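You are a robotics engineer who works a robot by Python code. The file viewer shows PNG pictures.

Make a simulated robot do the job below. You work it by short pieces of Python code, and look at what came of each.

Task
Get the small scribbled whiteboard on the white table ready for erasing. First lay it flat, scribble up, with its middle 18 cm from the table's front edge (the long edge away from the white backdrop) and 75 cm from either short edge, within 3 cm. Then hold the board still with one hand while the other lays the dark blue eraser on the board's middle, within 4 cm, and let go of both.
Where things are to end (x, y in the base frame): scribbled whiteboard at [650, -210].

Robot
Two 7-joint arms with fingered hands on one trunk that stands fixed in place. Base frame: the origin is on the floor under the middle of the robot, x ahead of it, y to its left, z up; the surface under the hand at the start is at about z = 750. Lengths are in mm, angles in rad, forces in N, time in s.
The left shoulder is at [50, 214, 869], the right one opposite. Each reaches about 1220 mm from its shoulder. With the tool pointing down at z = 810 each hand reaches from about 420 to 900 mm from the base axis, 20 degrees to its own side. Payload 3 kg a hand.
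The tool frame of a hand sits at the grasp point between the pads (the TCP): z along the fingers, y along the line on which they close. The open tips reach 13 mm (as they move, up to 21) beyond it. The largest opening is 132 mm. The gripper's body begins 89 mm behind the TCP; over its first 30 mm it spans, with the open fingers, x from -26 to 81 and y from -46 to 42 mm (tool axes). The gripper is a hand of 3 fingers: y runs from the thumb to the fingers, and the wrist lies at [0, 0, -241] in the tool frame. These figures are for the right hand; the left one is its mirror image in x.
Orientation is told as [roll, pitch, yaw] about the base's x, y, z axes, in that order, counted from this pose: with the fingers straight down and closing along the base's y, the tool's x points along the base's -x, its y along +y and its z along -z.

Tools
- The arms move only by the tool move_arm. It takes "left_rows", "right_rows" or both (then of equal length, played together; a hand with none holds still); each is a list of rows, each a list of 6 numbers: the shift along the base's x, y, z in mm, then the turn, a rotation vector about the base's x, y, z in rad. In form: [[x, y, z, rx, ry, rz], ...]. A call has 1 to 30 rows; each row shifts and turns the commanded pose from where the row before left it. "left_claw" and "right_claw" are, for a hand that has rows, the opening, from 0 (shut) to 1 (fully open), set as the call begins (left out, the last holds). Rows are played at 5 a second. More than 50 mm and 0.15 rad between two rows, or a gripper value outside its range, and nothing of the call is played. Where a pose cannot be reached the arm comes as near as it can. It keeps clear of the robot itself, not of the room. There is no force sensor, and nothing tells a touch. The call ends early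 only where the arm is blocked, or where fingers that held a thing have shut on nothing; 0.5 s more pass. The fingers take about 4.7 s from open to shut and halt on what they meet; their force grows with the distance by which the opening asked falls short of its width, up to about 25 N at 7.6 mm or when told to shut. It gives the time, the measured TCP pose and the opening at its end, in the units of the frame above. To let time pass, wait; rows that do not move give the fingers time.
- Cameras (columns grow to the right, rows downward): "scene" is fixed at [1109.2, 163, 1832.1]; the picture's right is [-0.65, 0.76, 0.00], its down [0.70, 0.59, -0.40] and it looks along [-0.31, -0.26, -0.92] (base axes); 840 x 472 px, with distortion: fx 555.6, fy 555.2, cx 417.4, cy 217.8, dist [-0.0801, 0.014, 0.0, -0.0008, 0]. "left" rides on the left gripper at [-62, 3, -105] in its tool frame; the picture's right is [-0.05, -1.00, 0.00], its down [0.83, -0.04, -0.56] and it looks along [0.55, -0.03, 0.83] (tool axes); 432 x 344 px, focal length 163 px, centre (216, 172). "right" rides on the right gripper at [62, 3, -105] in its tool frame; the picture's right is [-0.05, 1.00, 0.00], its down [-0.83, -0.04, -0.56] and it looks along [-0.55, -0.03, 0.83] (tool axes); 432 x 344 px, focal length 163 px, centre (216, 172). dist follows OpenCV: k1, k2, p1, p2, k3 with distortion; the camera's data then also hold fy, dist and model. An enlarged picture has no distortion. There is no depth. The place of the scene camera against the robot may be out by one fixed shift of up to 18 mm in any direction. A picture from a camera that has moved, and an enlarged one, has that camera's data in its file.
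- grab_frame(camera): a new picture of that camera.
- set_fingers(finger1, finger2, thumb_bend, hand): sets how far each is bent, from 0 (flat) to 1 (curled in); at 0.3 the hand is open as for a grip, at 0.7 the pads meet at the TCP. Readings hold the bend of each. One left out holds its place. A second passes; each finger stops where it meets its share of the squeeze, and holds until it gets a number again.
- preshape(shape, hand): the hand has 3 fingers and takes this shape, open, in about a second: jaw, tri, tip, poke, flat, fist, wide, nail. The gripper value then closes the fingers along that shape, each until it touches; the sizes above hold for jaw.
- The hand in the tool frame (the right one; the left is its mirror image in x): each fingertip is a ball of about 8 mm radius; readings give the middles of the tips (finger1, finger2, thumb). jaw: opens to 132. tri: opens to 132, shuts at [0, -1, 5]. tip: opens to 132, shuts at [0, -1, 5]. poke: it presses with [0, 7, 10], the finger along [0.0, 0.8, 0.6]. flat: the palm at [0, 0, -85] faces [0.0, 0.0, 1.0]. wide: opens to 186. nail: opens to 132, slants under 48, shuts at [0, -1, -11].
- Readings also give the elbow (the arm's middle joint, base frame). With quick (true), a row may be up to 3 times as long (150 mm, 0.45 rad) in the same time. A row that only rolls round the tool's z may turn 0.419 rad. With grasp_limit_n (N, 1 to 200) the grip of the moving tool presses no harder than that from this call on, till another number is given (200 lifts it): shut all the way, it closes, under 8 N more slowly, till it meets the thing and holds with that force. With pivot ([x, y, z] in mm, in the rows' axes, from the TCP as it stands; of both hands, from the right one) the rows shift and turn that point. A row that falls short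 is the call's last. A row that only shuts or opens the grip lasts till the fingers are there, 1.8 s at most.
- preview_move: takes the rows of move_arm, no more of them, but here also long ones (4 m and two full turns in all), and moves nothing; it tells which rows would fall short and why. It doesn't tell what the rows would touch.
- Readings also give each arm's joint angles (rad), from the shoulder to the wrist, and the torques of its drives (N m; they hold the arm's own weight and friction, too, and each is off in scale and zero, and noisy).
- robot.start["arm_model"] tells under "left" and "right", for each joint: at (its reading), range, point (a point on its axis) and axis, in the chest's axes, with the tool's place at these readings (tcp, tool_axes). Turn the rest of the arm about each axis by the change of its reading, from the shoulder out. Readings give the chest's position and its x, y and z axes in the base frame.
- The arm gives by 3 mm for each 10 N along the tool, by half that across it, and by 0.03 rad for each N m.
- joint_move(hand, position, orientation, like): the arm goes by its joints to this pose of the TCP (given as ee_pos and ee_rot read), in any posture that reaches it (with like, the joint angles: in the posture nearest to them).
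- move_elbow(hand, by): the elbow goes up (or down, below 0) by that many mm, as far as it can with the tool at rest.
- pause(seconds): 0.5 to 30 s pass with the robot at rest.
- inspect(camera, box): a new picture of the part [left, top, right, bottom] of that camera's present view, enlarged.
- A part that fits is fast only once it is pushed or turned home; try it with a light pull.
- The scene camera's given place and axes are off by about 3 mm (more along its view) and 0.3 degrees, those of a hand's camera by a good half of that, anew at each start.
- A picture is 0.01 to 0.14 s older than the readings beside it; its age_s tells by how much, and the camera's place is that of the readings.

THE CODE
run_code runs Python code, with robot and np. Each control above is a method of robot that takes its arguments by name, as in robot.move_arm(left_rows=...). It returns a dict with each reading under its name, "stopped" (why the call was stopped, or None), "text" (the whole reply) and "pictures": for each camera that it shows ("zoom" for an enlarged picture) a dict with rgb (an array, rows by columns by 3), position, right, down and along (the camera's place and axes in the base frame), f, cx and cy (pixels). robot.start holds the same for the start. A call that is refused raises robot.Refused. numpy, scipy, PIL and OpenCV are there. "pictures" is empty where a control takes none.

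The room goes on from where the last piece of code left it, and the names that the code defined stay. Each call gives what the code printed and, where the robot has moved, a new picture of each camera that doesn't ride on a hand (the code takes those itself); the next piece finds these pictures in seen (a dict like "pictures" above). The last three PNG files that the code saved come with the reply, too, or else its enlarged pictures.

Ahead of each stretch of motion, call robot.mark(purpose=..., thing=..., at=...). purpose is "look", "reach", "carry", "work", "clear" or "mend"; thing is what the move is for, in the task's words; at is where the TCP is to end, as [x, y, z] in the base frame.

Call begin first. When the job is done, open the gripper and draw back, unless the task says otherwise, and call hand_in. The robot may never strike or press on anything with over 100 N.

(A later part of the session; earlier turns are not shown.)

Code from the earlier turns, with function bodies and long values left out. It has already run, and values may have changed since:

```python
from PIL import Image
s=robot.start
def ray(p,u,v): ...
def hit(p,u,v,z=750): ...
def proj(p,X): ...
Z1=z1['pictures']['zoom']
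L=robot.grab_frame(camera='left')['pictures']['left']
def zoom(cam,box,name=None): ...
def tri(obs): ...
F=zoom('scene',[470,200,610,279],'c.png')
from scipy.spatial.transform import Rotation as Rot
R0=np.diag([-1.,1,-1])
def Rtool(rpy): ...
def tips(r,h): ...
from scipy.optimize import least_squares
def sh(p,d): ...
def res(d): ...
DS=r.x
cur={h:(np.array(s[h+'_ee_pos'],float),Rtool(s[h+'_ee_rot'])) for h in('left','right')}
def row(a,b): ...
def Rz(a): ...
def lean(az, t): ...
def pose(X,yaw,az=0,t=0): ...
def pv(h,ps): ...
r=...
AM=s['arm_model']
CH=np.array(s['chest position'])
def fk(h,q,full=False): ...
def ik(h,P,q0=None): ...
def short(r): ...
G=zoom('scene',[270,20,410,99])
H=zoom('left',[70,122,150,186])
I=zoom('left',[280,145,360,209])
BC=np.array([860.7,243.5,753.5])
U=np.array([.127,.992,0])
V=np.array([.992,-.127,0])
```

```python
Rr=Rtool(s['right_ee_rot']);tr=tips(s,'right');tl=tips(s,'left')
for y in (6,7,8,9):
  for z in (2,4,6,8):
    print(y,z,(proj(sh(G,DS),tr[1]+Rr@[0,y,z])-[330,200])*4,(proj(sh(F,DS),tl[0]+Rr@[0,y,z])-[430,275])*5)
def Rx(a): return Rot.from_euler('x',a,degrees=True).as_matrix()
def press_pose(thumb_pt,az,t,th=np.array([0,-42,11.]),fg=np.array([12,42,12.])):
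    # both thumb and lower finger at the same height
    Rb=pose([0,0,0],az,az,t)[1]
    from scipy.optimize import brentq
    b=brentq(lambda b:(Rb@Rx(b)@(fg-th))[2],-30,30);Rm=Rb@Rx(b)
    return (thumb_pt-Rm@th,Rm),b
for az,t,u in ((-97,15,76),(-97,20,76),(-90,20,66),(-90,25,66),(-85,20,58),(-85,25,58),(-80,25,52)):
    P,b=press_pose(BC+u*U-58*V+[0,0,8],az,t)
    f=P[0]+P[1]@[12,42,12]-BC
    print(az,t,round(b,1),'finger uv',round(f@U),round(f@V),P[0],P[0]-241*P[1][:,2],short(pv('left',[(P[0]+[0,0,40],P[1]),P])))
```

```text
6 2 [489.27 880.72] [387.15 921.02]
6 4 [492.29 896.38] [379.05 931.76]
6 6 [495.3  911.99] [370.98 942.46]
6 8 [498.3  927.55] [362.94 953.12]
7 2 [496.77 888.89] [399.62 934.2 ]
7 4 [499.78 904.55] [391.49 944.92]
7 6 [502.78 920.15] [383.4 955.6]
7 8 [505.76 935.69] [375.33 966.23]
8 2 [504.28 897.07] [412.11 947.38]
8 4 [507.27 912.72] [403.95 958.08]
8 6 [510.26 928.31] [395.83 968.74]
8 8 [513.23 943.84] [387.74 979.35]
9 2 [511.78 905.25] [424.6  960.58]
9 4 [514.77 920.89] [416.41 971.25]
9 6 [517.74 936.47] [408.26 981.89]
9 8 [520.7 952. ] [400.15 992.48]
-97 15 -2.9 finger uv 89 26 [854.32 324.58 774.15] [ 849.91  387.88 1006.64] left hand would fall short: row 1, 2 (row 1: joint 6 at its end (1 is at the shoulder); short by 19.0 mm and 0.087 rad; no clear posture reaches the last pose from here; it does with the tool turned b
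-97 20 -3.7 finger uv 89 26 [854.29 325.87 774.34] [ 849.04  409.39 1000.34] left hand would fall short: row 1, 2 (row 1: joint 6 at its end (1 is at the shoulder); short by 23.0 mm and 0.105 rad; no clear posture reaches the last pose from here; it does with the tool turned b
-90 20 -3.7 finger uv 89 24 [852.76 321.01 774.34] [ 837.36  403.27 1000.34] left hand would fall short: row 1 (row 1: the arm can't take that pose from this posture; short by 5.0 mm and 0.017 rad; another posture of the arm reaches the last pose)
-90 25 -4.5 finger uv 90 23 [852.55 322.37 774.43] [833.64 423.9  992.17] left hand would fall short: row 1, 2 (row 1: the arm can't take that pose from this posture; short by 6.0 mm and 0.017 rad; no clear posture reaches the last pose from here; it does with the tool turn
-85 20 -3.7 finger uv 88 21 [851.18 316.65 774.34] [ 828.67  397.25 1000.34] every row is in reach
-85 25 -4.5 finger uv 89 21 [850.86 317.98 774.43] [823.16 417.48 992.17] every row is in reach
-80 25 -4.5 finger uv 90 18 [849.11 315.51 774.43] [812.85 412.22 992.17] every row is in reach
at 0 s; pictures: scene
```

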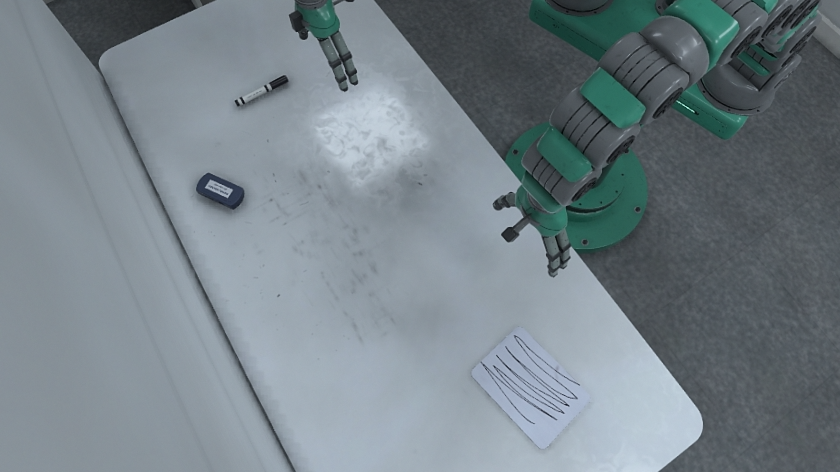

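```python
from scipy.spatial.transform import Slerp
from scipy.special import comb
def path(P0_,P1_,ctrl=(),n=None,rspan=(0,1),vmax=42,wmax=0.135):
    pts=np.array([P0_[0]]+[np.array(c,float) for c in ctrl]+[P1_[0]]);k=len(pts)-1
    rv=Rot.from_matrix(P1_[1]@P0_[1].T).as_rotvec()
    def at(t):
        e=0.35*t+0.65*(3*t*t-2*t**3)
        X=sum(comb(k,i)*e**i*(1-e)**(k-i)*pts[i] for i in range(k+1))
        w=np.clip((e-rspan[0])/(rspan[1]-rspan[0]),0,1)
        return X,Rot.from_rotvec(rv*w).as_matrix()@P0_[1]
    for m in range(n or 2,31):
        ps=[at(t) for t in np.linspace(0,1,m+1)];rows=[row(a,b) for a,b in zip(ps,ps[1:])];a=np.array(rows)
        if np.linalg.norm(a[:,:3],axis=1).max()<=vmax and np.linalg.norm(a[:,3:],axis=1).max()<=wmax: return rows
    raise ValueError('too long')
def go(h,rows,**kw):
    r=robot.move_arm(**{h+'_rows':rows},**kw)
    X,Rm=cur[h]
    for w in rows: X=X+w[:3];Rm=Rot.from_rotvec(w[3:]).as_matrix()@Rm
    cur[h]=(X,Rm);rep(r,h);return r
def rep(r,h):
    print('t',r['t'],'stopped',r['stopped']);X,Rm=cur[h]
    print('cmd',X,'meas',r[h+'_ee_pos'],'roterr',1000*Rot.from_matrix(Rtool(r[h+'_ee_rot'])@Rm.T).as_rotvec())
    for k in('grip_width','bend','fingertips','joint angles','joint torques'): print(k,r[h+'_'+k])
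    print(tips(r,h))
PL,b=press_pose(BC+60*U-56*V+[0,0,8],-85,25,np.array([0,-32,11.]),np.array([12,32,12.]))
print(b,PL[0],(PL[0]+PL[1]@[12,32,12]-BC)@np.array([U,V]).T)
TG=np.array([648.5,-209.5,753.5])
PE=(TG+Rz(-10.2)@(PL[0]-BC),Rz(-10.2)@PL[1])
pre=(PL[0]+[0,0,18],PL[1])
rowsA=path(cur['left'],pre,[pre[0]+[-25,-25,90]])
print(len(rowsA),robot.preview_move(left_rows=rowsA+[row(pre,PL),row(PL,PE)])['text'])
for az in (50,60,67):
    print(az,short(pv('right',[pose([780,-470,930],-90,10,21),pose([930,-520,820],-170,10,42),pose([960,-517,775],-170,10,42),pose([900,-470,850],-160,20,42),pose([645,-215,840],az-180,az,42),pose([645,-215,778],az-180,az,42)])))
```

```text
-5.9104884377698195 [842.82 318.8  774.4 ] [86.53  3.48]
14 every row is in reach
left fingertips at the last pose, as now bent (base frame): [[717.0, -149.0, 783.0], [719.0, -127.0, 773.0], [569.0, -130.0, 765.0]]
50 every row is in reach
60 every row is in reach
67 every row is in reach
at 0 s; pictures: scene
```

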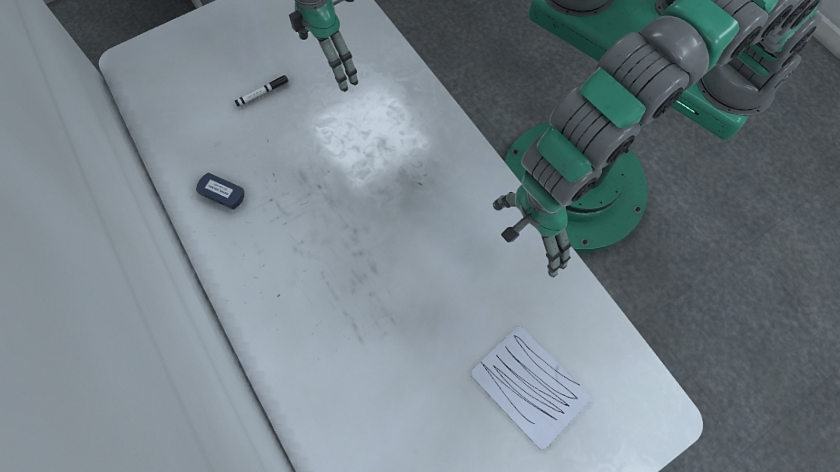

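```python
robot.mark(purpose='reach',thing='scribbled whiteboard',at=[float(v) for v in PL[0]])
rowsA=path(cur['left'],pre,[pre[0]+[-25,-25,90]],n=15)
r1=go('left',rowsA,left_claw=0.36)
L1=robot.grab_frame(camera='left')['pictures']['left']
Image.fromarray(L1['rgb']).resize((1296,1032),Image.LANCZOS).save('L.png')
```

```text
t 3.5 stopped None
cmd [842.82 318.8  792.4 ] meas [842.6, 320.4, 794.2] roterr [-0.84  1.89  1.62]
grip_width 47.9
bend [0.56, 0.56, 0.56]
fingertips [[-11.9, 32.2, 4.6], [12.0, 31.8, 4.8], [0.1, -33.9, 3.6]]
joint angles [-0.016, 0.489, 0.23, 0.016, 0.401, 0.55, -0.307]
joint torques [-0.62, -21.03, -0.41, -6.64, 1.26, 0.13, -0.41]
[[875.99 312.02 798.03]
 [873.68 333.45 787.7 ]
 [809.63 314.55 787.82]]
at 4 s; pictures: scene, L.png
```

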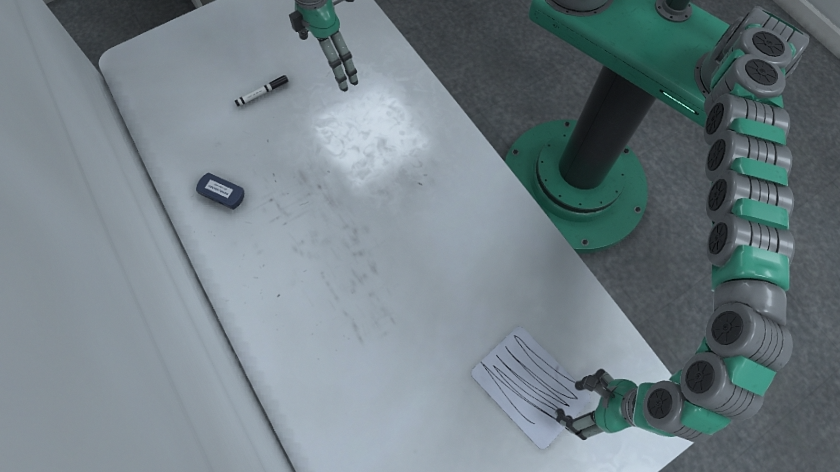

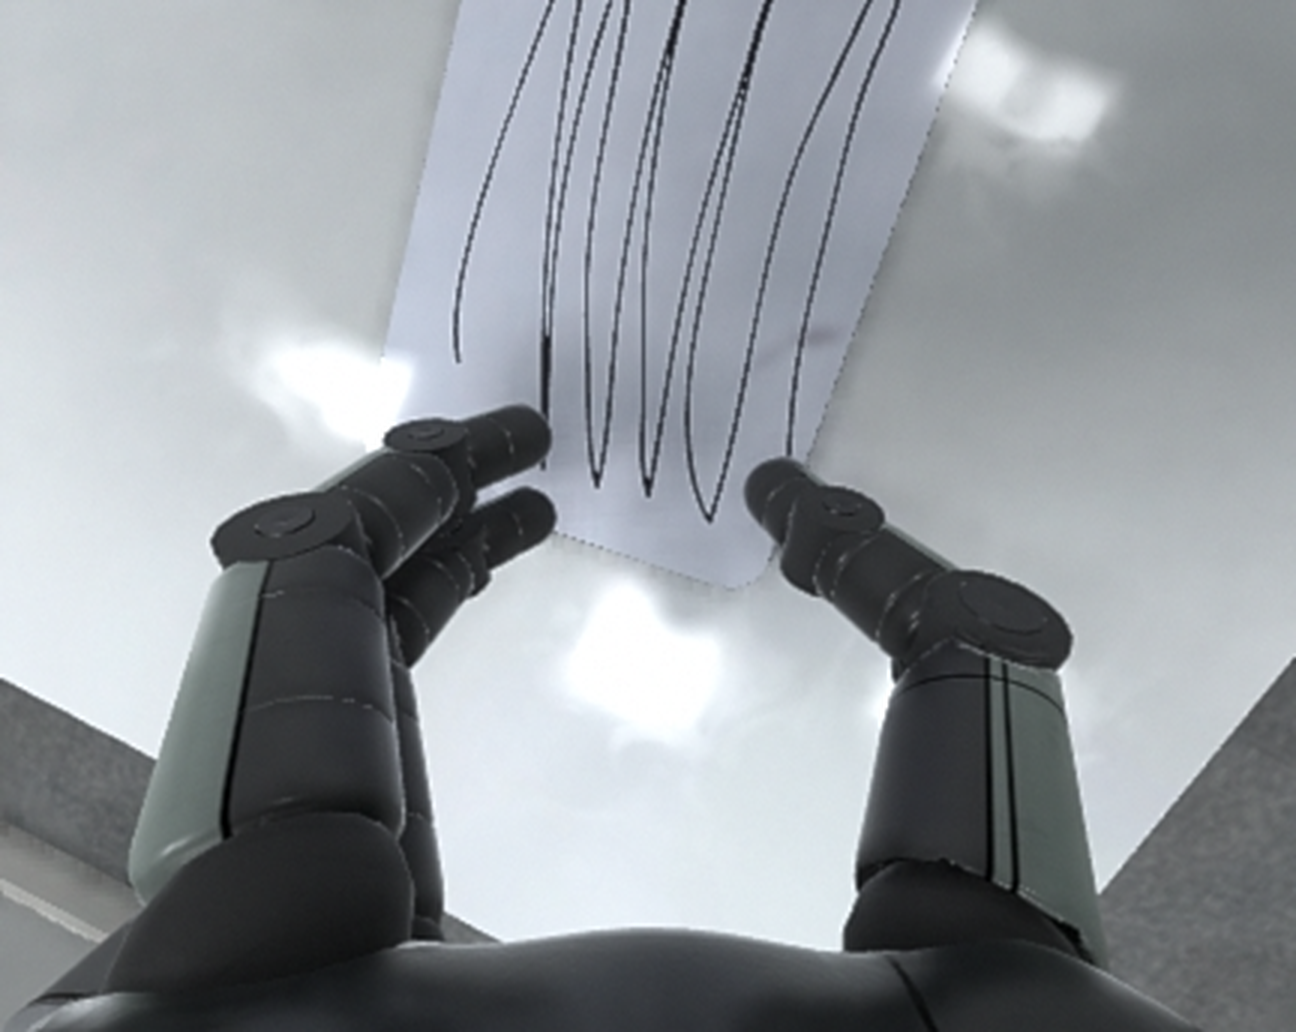

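```python
J=zoom('left',[140,95,284,210]);Image.fromarray(J['rgb']).resize((1296,1032),Image.LANCZOS).save('a.png')
K=zoom('scene',[510,365,650,444]);Image.fromarray(K['rgb']).resize((1680,950),Image.LANCZOS).save('b.png')
for t in tips(r1,'left'): print(proj(J,t)*3,proj(sh(K,DS),t)*2)
def intool(p,u,v,r,h,x):
    Rt=Rtool(r[h+'_ee_rot']);o=Rt.T@(p['position']-np.array(r[h+'_ee_pos']));d=Rt.T@ray(p,u,v);return o+d*(x-o[0])/d[0]
print(intool(L1,427/3,434/3,r1,'left',-22),intool(L1,283/3,522/3,r1,'left',-23),intool(H,273/2,248/2,s,'left',-22))
```

```text
[285.92 425.83] [603.99 573.07]
[318.23 677.89] [708.81 658.32]
[1088.15  599.66] [832.22 258.27]
[-22.    40.71 -22.52] [-23.   47.5 -52.2] [-22.    64.5  -25.37]
at 4 s; pictures: a.png, b.png
```

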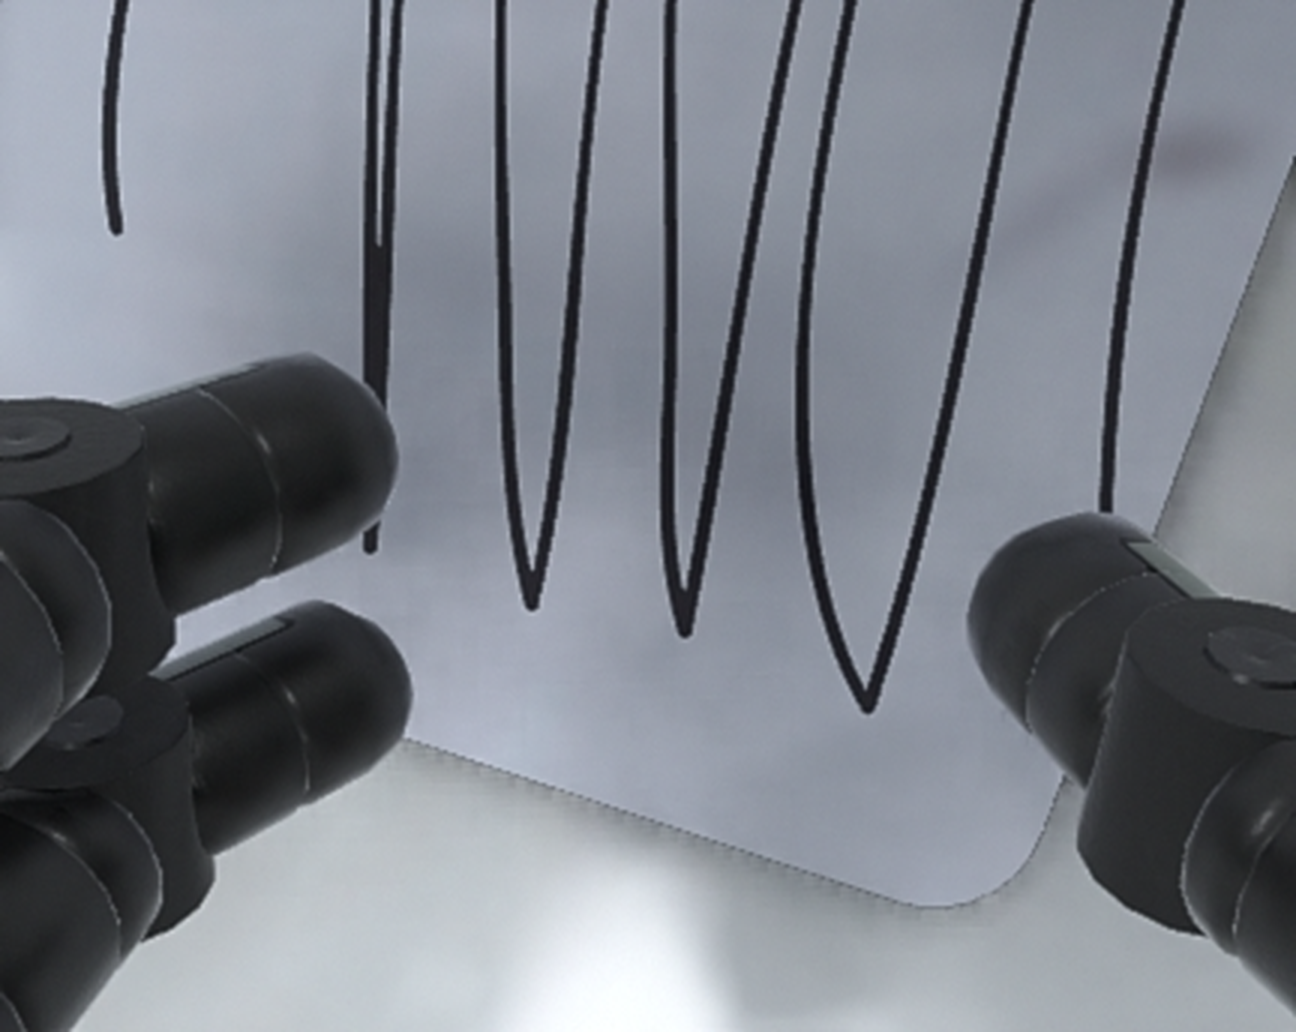

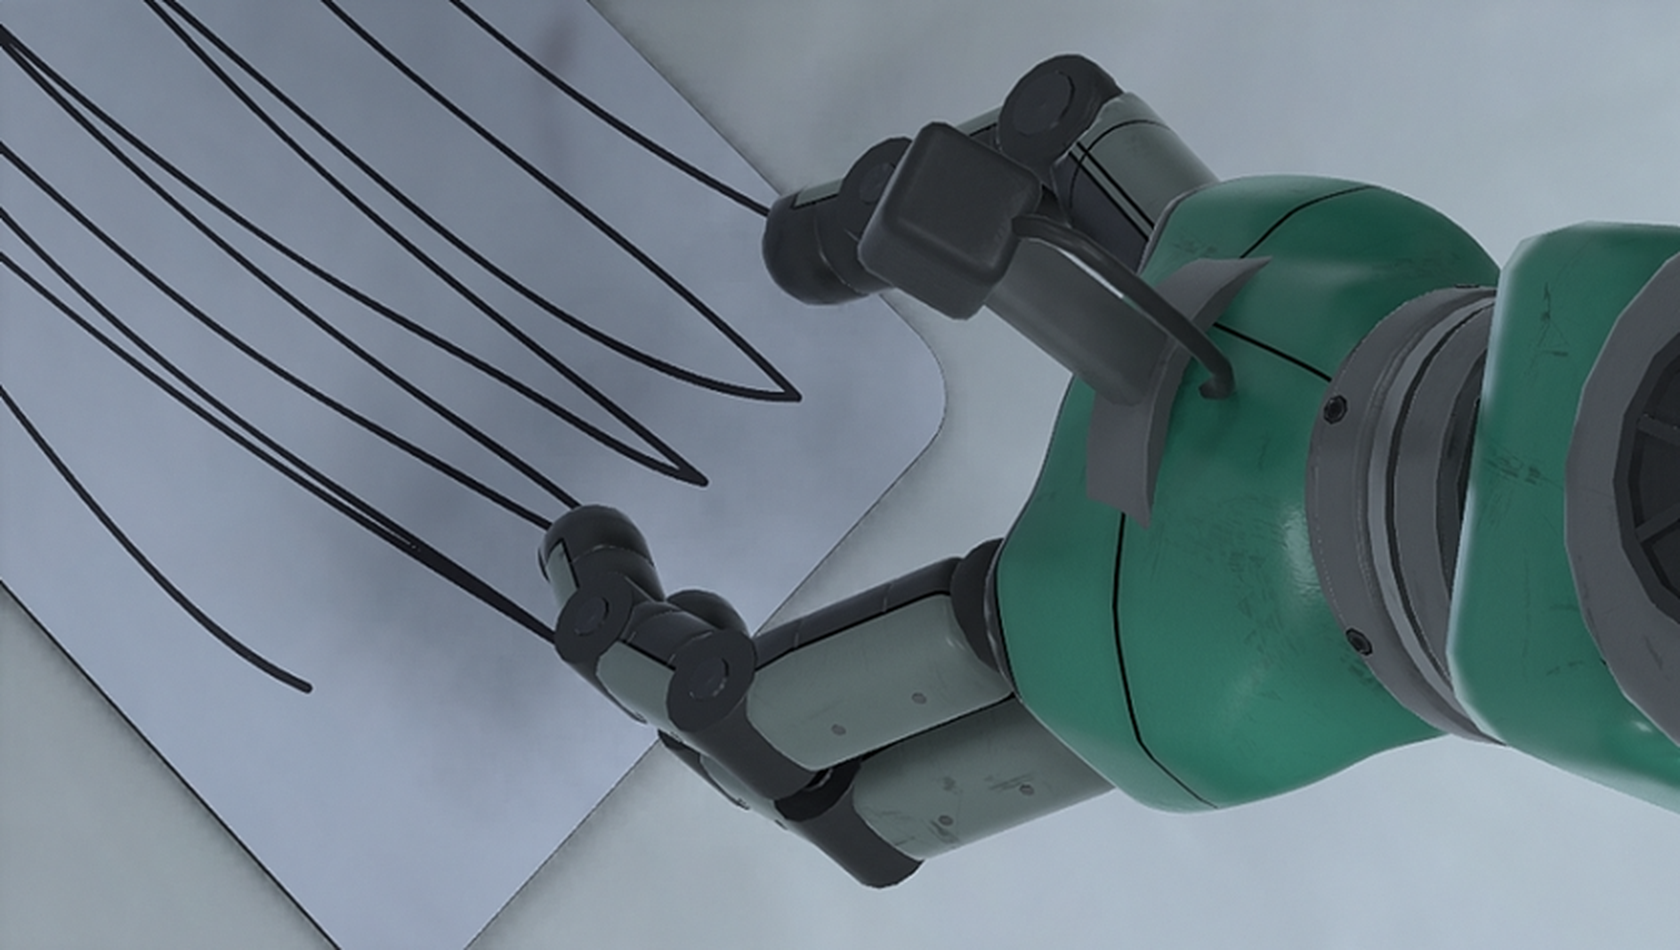

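```python
for a,b_,c in [((867,710),(798,398),(128,141)),((685,632),(705,483),(105,83)),((116,231),(309,688),None)]:
    print(tri([(J,a[0]/3,a[1]/3),(sh(K,DS),b_[0]/2,b_[1]/2)]), hit(J,a[0]/3,a[1]/3,753.5),hit(sh(K,DS),b_[0]/2,b_[1]/2,753.5))
    if c: print('   hand-hand',tri([(J,a[0]/3,a[1]/3),(L,c[0]/3,c[1]/3)]))
a=hit(J,867/3,710/3,753.5)-hit(J,116/3,231/3,753.5);b_=hit(sh(K,DS),399,199,753.5)-hit(sh(K,DS),154.5,344,753.5)
print(J['position'],'z by scale',J['position'][2]-(J['position'][2]-753.5)*np.linalg.norm(b_)/np.linalg.norm(a))
UV=np.array([U,V]).T
for uv in [(405,738),(900,900),(1155,535),(1295,160)]: print((hit(J,uv[0]/3,uv[1]/3,753.5)-BC)@UV)
print((tips(r1,'left')-BC)@UV)
```

```text
(array([823.16, 329.75, 754.83]), [2.3, 2.3]) [823.1  332.26 753.5 ] [822.82 327.63 753.5 ]
   hand-hand (array([823.46, 332.71, 748.26]), [0.9, 0.9])
(array([844.05, 325.51, 752.72]), [2.1, 2.1]) [844.25 327.49 753.5 ] [844.05 323.32 753.5 ]
   hand-hand (array([845.5 , 327.89, 747.65]), [1.0, 1.0])
(array([912.79, 293.82, 751.7 ]), [2.1, 2.1]) [912.61 295.92 753.5 ] [912.51 291.62 753.5 ]
[836.5 308.9 913.1] z by scale 753.4199616452468
[102.31  -0.59]
[102.47 -58.84]
[ 55.98 -71.49]
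[ 16.01 -71.75]
[[ 69.91   6.46]
 [ 90.88   1.45]
 [ 63.99 -59.69]]
at 4 s; pictures: none, as the robot has not moved
```

```python
tgt=(cur['left'][0]-4*U+2*V+[0,0,-28.5],cur['left'][1])
robot.mark(purpose='reach',thing='scribbled whiteboard',at=[float(v) for v in tgt[0]])
d=tgt[0]-cur['left'][0]
rows=[[float(d[0]*a),float(d[1]*a),float(d[2]*b),0,0,0] for a,b in((.45,.3),(.4,.3),(.15,.2),(0,.12),(0,.08))]
r2=go('left',rows)
J2=zoom('left',[140,95,284,210]);Image.fromarray(J2['rgb']).resize((1296,1032),Image.LANCZOS).save('a.png')
```

```text
t 4.8 stopped None
cmd [844.3  314.58 763.9 ] meas [844.7, 313.6, 770.1] roterr [-6.72 11.35  0.94]
grip_width 48.3
bend [0.56, 0.56, 0.55]
fingertips [[-11.9, 32.2, 4.6], [12.0, 31.8, 4.8], [0.1, -33.9, 3.6]]
joint angles [-0.012, 0.503, 0.223, 0.014, 0.419, 0.545, -0.304]
joint torques [1.83, 6.31, 2.5, 13.87, -1.53, -3.57, -0.69]
[[878.12 305.21 773.67]
 [875.72 326.59 763.23]
 [811.66 307.73 764.06]]
at 5 s; pictures: scene, a.png
```

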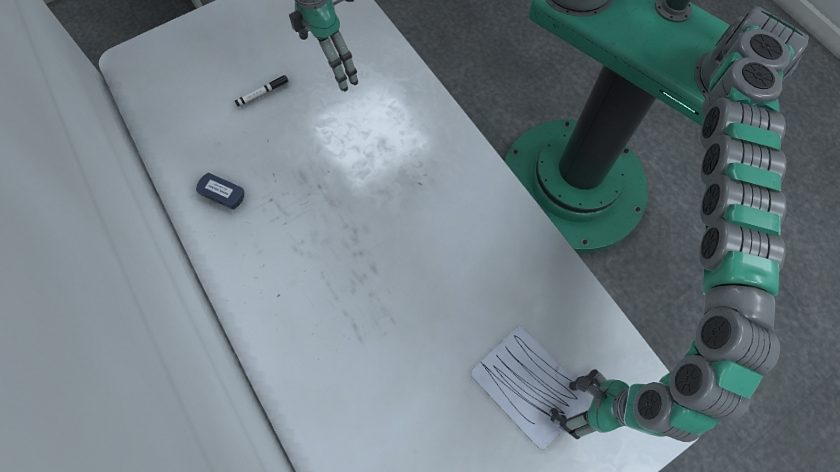

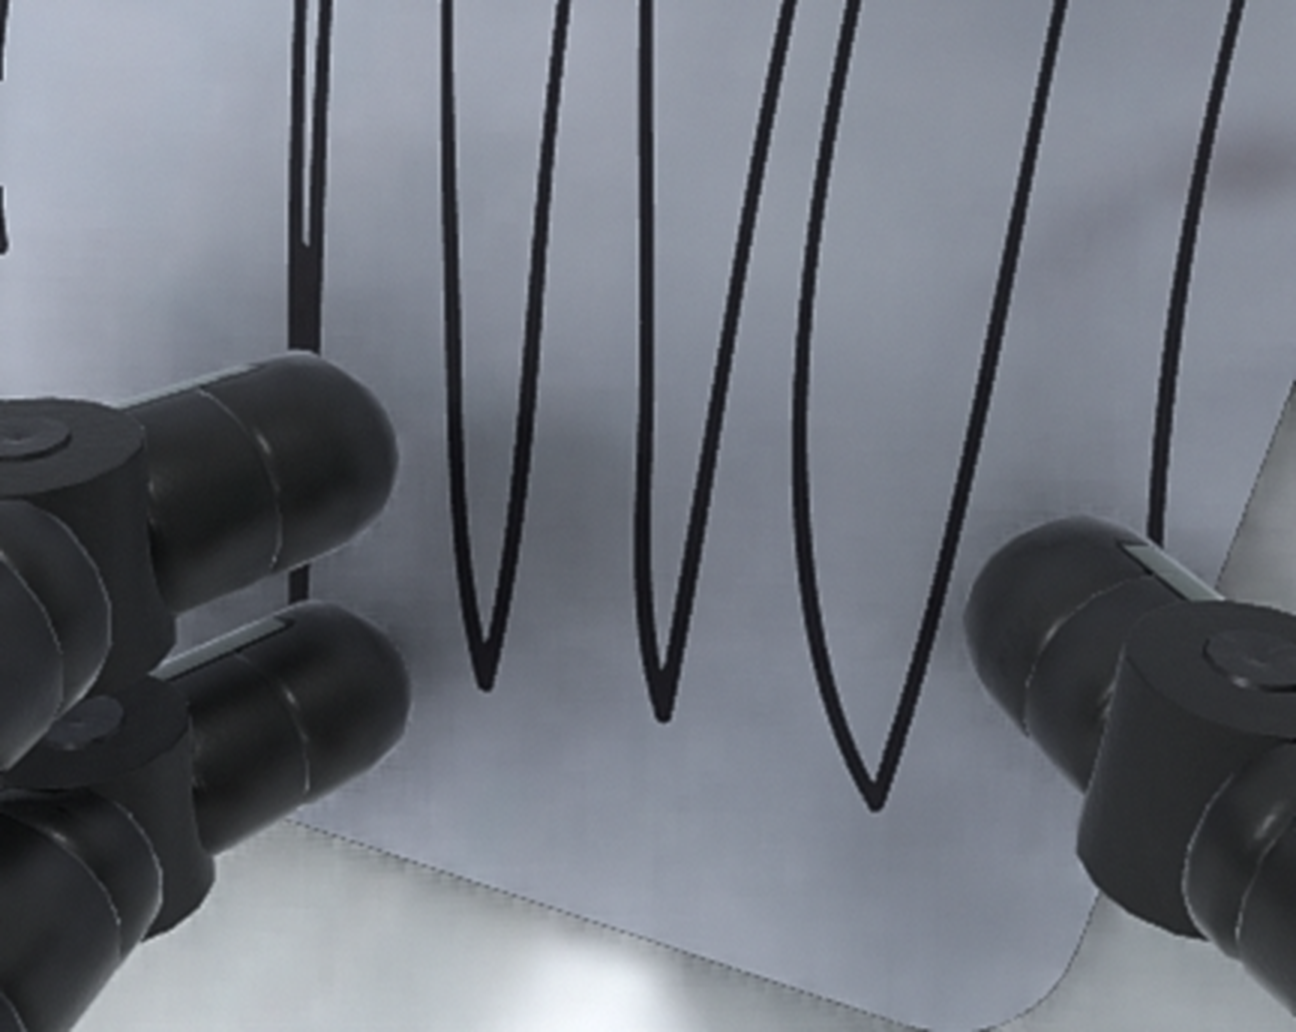

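```python
BC2=np.array([861,245.5,754.]);TG=np.array([649,-209.5,754.])
Pst=(cur['left'][0]+[0,0,1.2],Rot.from_rotvec([-0.003,0.013,0]).as_matrix()@cur['left'][1])
PE=(TG+Rz(-10.2)@(Pst[0]-BC2),Rz(-10.2)@Pst[1])
robot.mark(purpose='carry',thing='scribbled whiteboard',at=[float(v) for v in PE[0]])
def mix(a,b,t): return a[0]+(b[0]-a[0])*t,Rot.from_rotvec(t*Rot.from_matrix(b[1]@a[1].T).as_rotvec()).as_matrix()@a[1]
Ld=np.linalg.norm(PE[0]-Pst[0]);print(PE[0],Ld)
ps=[cur['left']]+[mix(Pst,PE,d/Ld) for d in (2,9,22,40,60)]
r3=go('left',[row(a,b) for a,b in zip(ps,ps[1:])])
J3=zoom('left',[140,95,284,210]);Image.fromarray(J3['rgb']).resize((1296,1032),Image.LANCZOS).save('a.png')
```

```text
[ 644.8  -138.56  765.1 ] 495.10840959779
t 6.2 stopped None
cmd [820.12 259.67 765.1 ] meas [820.4, 260.3, 768.4] roterr [  5.11 -13.67   2.44]
grip_width 49.8
bend [0.56, 0.56, 0.55]
fingertips [[-11.9, 32.2, 4.6], [12.0, 31.8, 4.8], [0.7, -35.9, 4.7]]
joint angles [-0.061, 0.428, 0.222, 0.131, 0.332, 0.449, -0.354]
joint torques [-1.42, -0.92, -1.63, 8.19, 0.19, 2.52, -0.32]
[[853.6  251.21 772.29]
 [851.76 272.72 762.02]
 [785.46 255.02 760.48]]
at 6 s; pictures: scene, a.png
```

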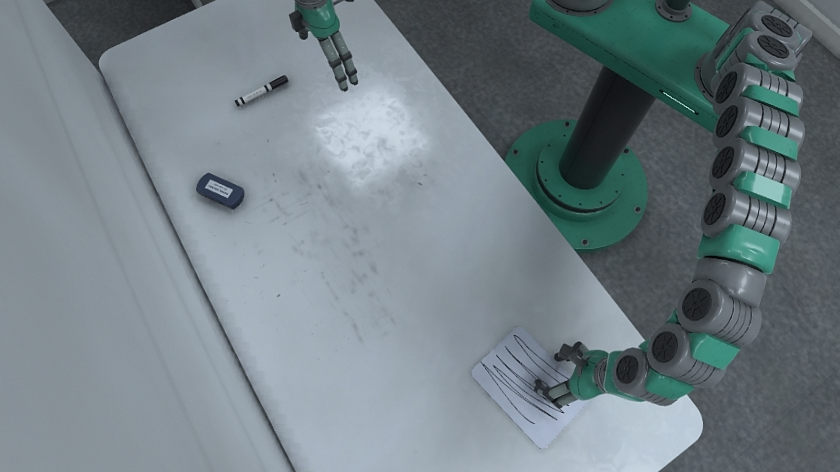

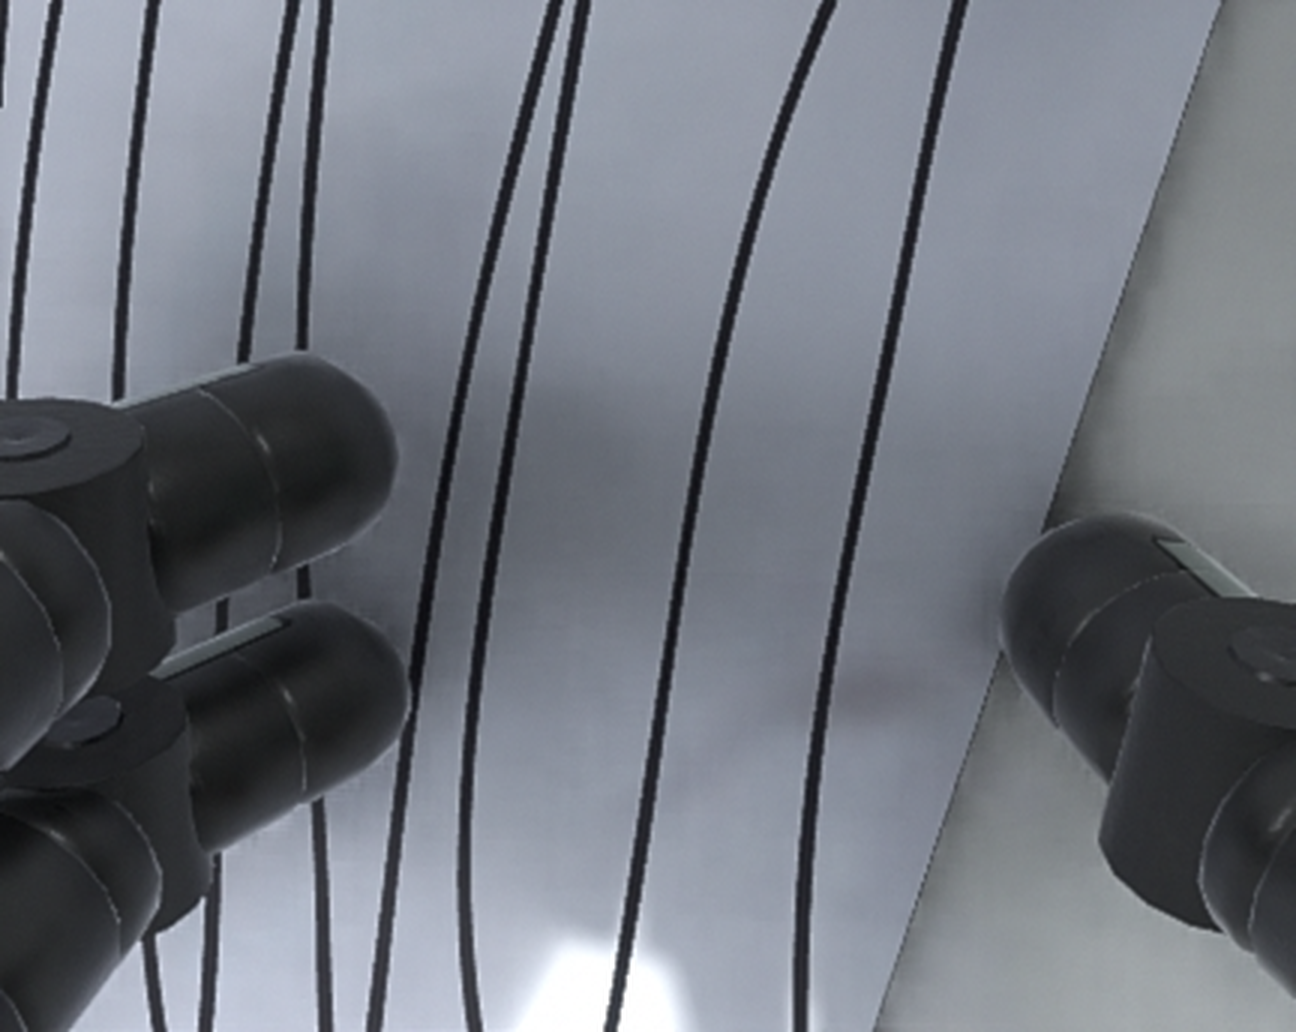

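```python
Z1b=zoom('scene',[450,310,610,460])
Image.fromarray(np.vstack([Z1b['rgb'],(Z1b['rgb']//2+Z1['rgb']//2)])).save('a.png')
from scipy.optimize import brentq
th=np.array([0,-75.2,3.6]);f2=np.array([11.9,73.9,5.2]);f1=np.array([-11.9,74.9,4.3])
az=-23.3;Rb=pose([0,0,0],az,az,12)[1]
b=brentq(lambda b:(Rb@Rx(b)@(th-f2))[2]-2.5,-20,20);Rm=Rb@Rx(b)
X=BC+111*U+22*V;X[2]=757.2;PH=(X-Rm@f2,Rm)
print(b,PH[0],[(PH[0]+Rm@t-BC)@UV for t in (f1,f2,th)],[(PH[0]+Rm@t)[2] for t in (f1,f2,th)])
preH=(PH[0]+[0,0,11],Rm)
rowsB=path(cur['left'],preH,[cur['left'][0]+[0,0,45],preH[0]+[0,0,22]],n=15,rspan=(0.08,0.95))
X,Rr_=cur['left']
for i,w in enumerate(rowsB):
    X=X+w[:3];Rr_=Rot.from_rotvec(w[3:]).as_matrix()@Rr_;o=min(75,33+2.8*(i+2))
    print(X,[round((X+Rr_@t)[2],1) for t in([-12,o,5],[12,o,5],[0,-o,4])])
PE=(TG+Rz(-10.2)@(PH[0]-BC2),Rz(-10.2)@PH[1])
print(robot.preview_move(left_rows=rowsB+[row(preH,PH),row(PH,PE)])['text'])
```

```text
-0.6046651896332715 [877.22 278.66 764.  ] [array([105.61,  44.48]), array([111.02,  22.  ]), array([-35.53,  -7.93])] [np.float64(763.0389046491281), np.float64(757.2), np.float64(759.7)]
[820.29 259.72 769.2 ] [np.float64(772.9), np.float64(762.7), np.float64(762.5)]
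[821.12 260.   774.62] [np.float64(778.5), np.float64(768.3), np.float64(767.7)]
[823.07 260.65 780.51] [np.float64(784.0), np.float64(774.0), np.float64(773.9)]
[826.47 261.78 786.04] [np.float64(788.9), np.float64(779.3), np.float64(779.8)]
[831.4  263.42 790.57] [np.float64(792.7), np.float64(783.4), np.float64(784.8)]
[837.69 265.51 793.65] [np.float64(794.9), np.float64(786.2), np.float64(788.4)]
[844.9  267.91 795.08] [np.float64(795.6), np.float64(787.4), np.float64(790.2)]
[852.44 270.42 794.88] [np.float64(794.7), np.float64(787.0), np.float64(790.4)]
[859.65 272.81 793.24] [np.float64(792.4), np.float64(785.3), np.float64(789.0)]
[865.93 274.9  790.51] [np.float64(789.2), np.float64(782.7), np.float64(786.4)]
[870.87 276.55 787.1 ] [np.float64(785.5), np.float64(779.5), np.float64(783.0)]
[874.27 277.68 783.45] [np.float64(781.8), np.float64(776.2), np.float64(779.2)]
[876.22 278.33 779.98] [np.float64(778.3), np.float64(773.1), np.float64(775.5)]
[877.05 278.6  777.06] [np.float64(775.4), np.float64(770.4), np.float64(772.4)]
[877.22 278.66 775.  ] [np.float64(773.4), np.float64(768.4), np.float64(770.3)]
every row is in reach
left fingertips at the last pose, as now bent (base frame): [[699.0, -160.0, 763.0], [679.0, -147.0, 758.0], [652.0, -210.0, 760.0]]
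at 6 s; pictures: scene, a.png
```

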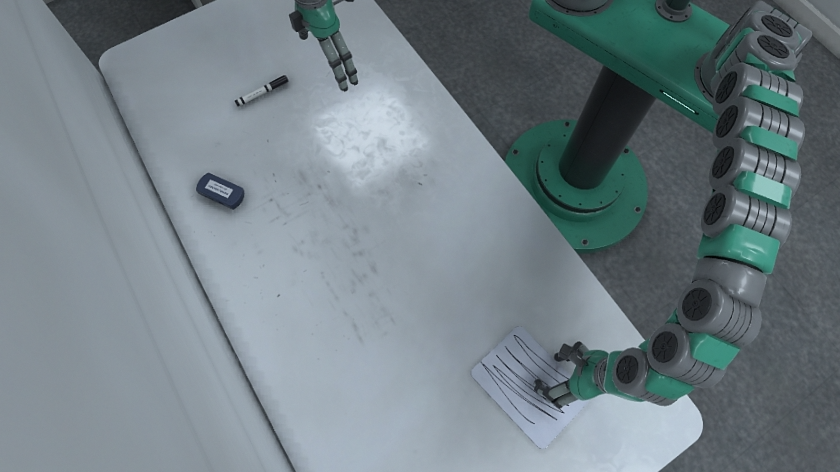

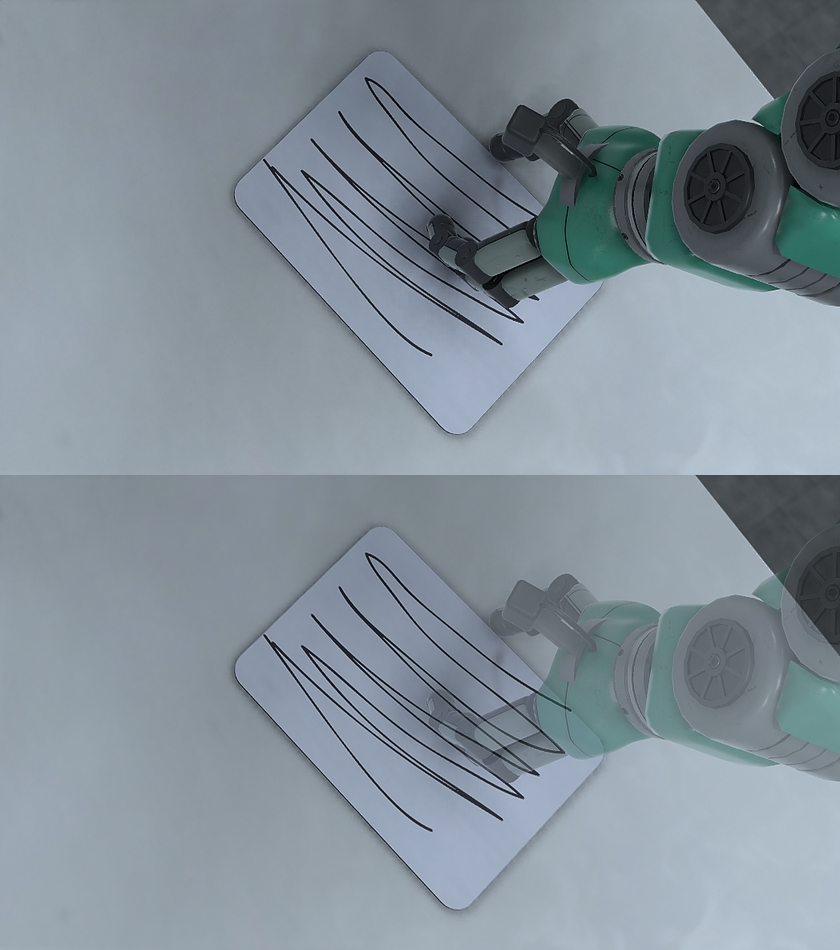

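```python
robot.mark(purpose='mend',thing='scribbled whiteboard',at=[float(v) for v in PH[0]])
r4=go('left',rowsB,left_claw=1.0)
L4=robot.grab_frame(camera='left')['pictures']['left']
Image.fromarray(L4['rgb']).resize((1296,1032),Image.LANCZOS).save('L.png')
J4=zoom('left',[60,95,204,210]);Image.fromarray(J4['rgb']).resize((1296,1032),Image.LANCZOS).save('a.png')
print((tips(r4,'left')-BC)@UV)
for t in tips(r4,'left'): print(proj(J4,t)*3)
```

```text
t 9.5 stopped None
cmd [877.22 278.66 775.  ] meas [877.6, 279.6, 774.5] roterr [-0.43  2.84  1.34]
grip_width 131.4
bend [0.3, 0.3, 0.3]
fingertips [[-12.3, 73.9, 5.2], [11.3, 74.1, 5.4], [0.1, -74.9, 4.7]]
joint angles [-0.229, 0.468, 0.236, 0.047, 0.044, 0.452, 0.916]
joint torques [-0.11, -20.43, -0.55, -6.55, 0.37, -0.05, -0.42]
[[918.66 342.45 772.59]
 [897.54 351.72 767.55]
 [849.03 210.4  769.22]]
[[105.52  44.92]
 [112.03  22.81]
 [-34.31  -7.37]]
[476.52 415.  ]
[554.44 661.88]
[2248.46  631.49]
at 10 s; pictures: scene, L.png, a.png
```

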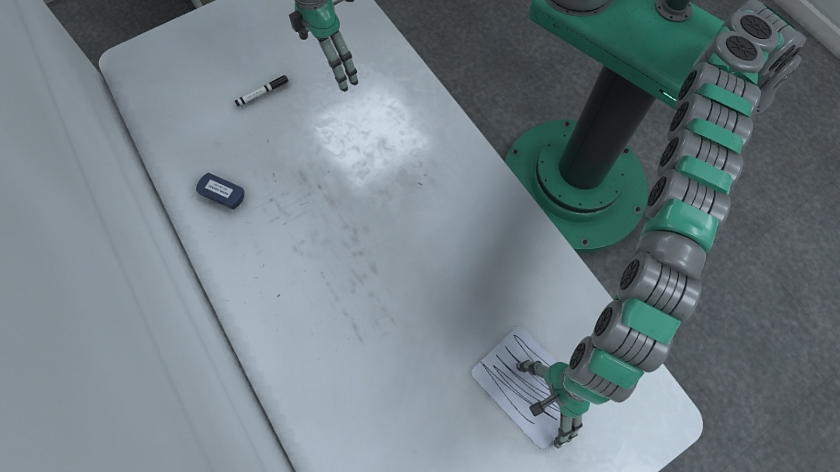

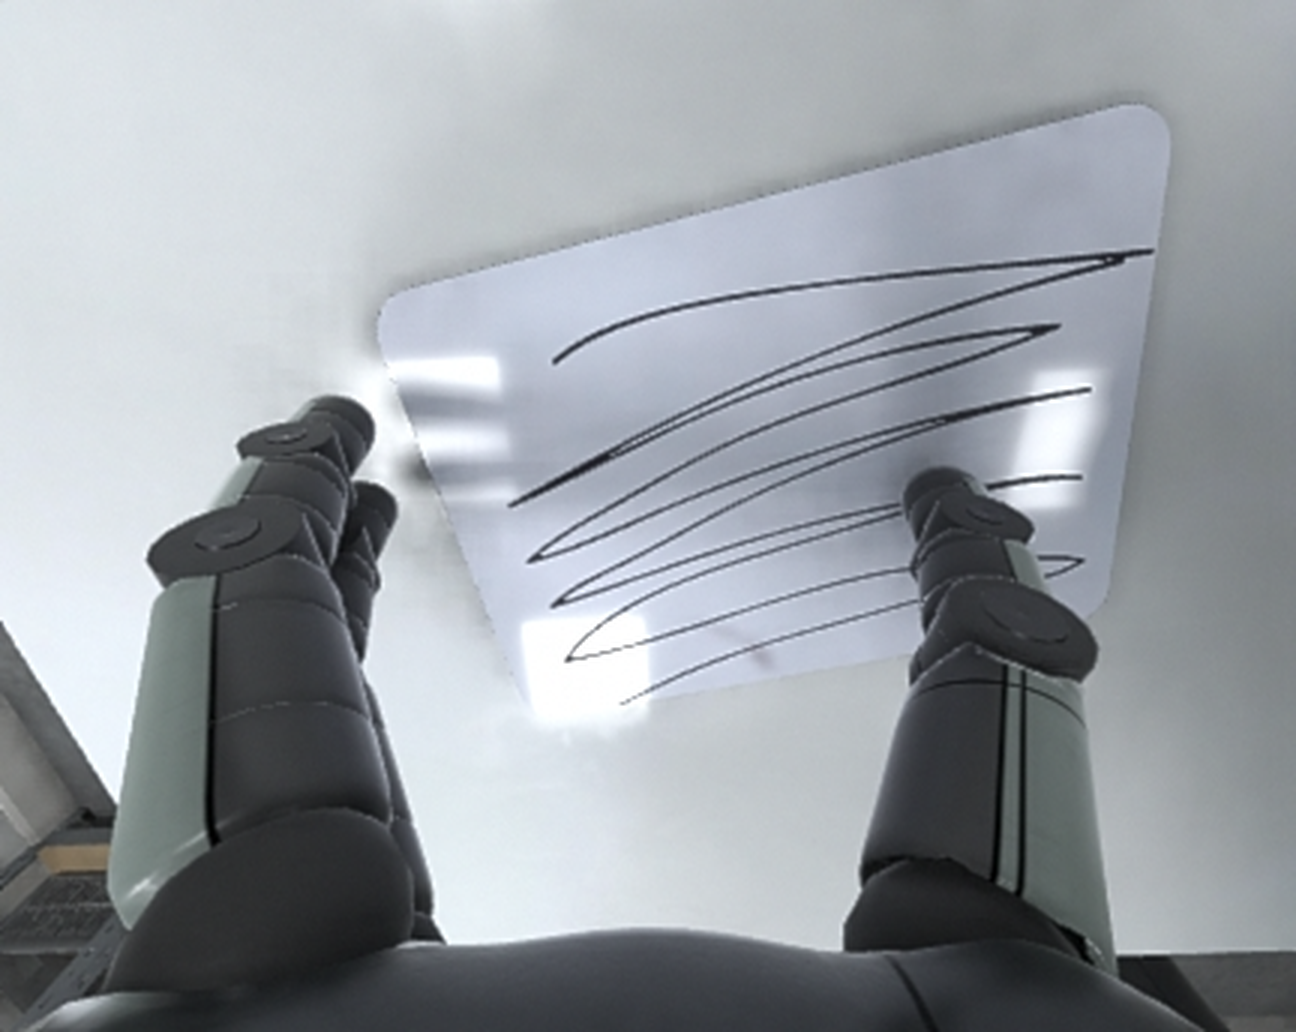

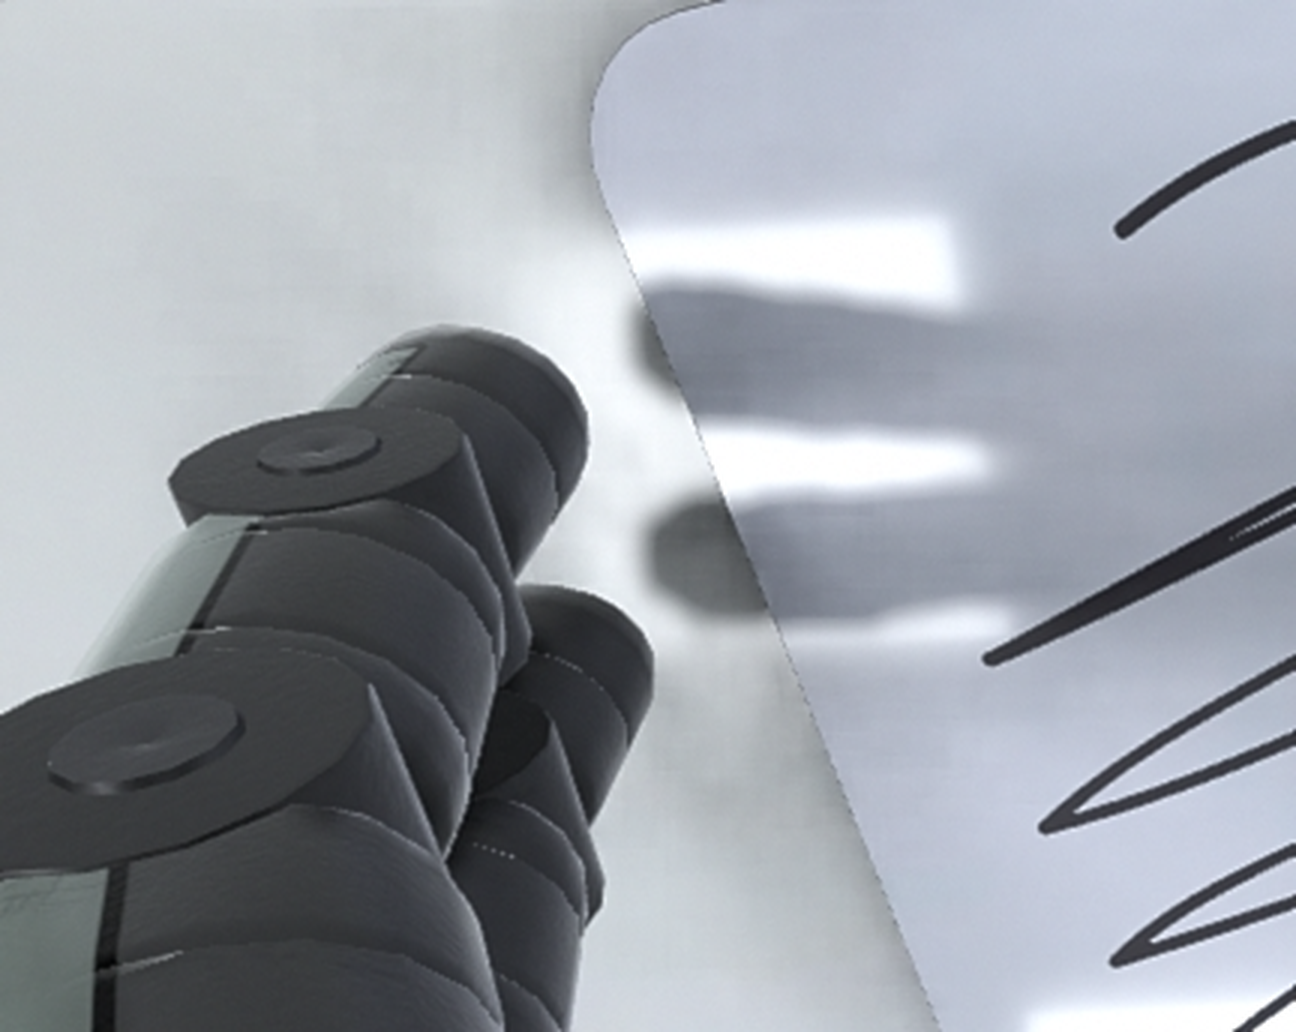

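```python
e=[(hit(J4,u/3,v/3,754)-BC)@UV for u,v in((650,310),(770,610),(935,1020))];print(e)
gap=112.0-np.mean([x[0] for x in e])-6.7;print('gap',gap)
assert 2<gap<10
d=-(gap-3)*U+[0,0,-10.3]
robot.mark(purpose='mend',thing='scribbled whiteboard',at=[float(v) for v in cur['left'][0]+d])
rows=[[float(d[0]*a),float(d[1]*a),float(d[2]*b),0,0,0] for a,b in((.6,.45),(.4,.35),(0,.2))]
r5=go('left',rows)
L5=robot.grab_frame(camera='left')['pictures']['left']
Image.fromarray(L5['rgb']).resize((1296,1032),Image.LANCZOS).save('L.png')
print((tips(r5,'left')-BC)@UV)
```

```text
[array([98.2 , 49.23]), array([98.49, 20.  ]), array([ 98.86, -28.49])]
gap 6.785363196395141
t 10.5 stopped None
cmd [876.74 274.9  764.7 ] meas [876.7, 275.0, 765.8] roterr [-3.41  0.86 -3.08]
grip_width 131.4
bend [0.3, 0.3, 0.3]
fingertips [[-12.3, 73.9, 5.2], [11.3, 74.1, 5.4], [0.1, -74.9, 4.7]]
joint angles [-0.232, 0.468, 0.236, 0.056, 0.044, 0.442, 0.918]
joint torques [0.56, -19.48, -0.44, -4.11, 0.32, -0.21, -0.45]
[[918.04 337.66 763.78]
 [896.98 347.01 758.67]
 [847.84 205.92 760.67]]
[[100.69  44.92]
 [107.29  22.84]
 [-38.92  -7.99]]
at 11 s; pictures: scene, L.png
```

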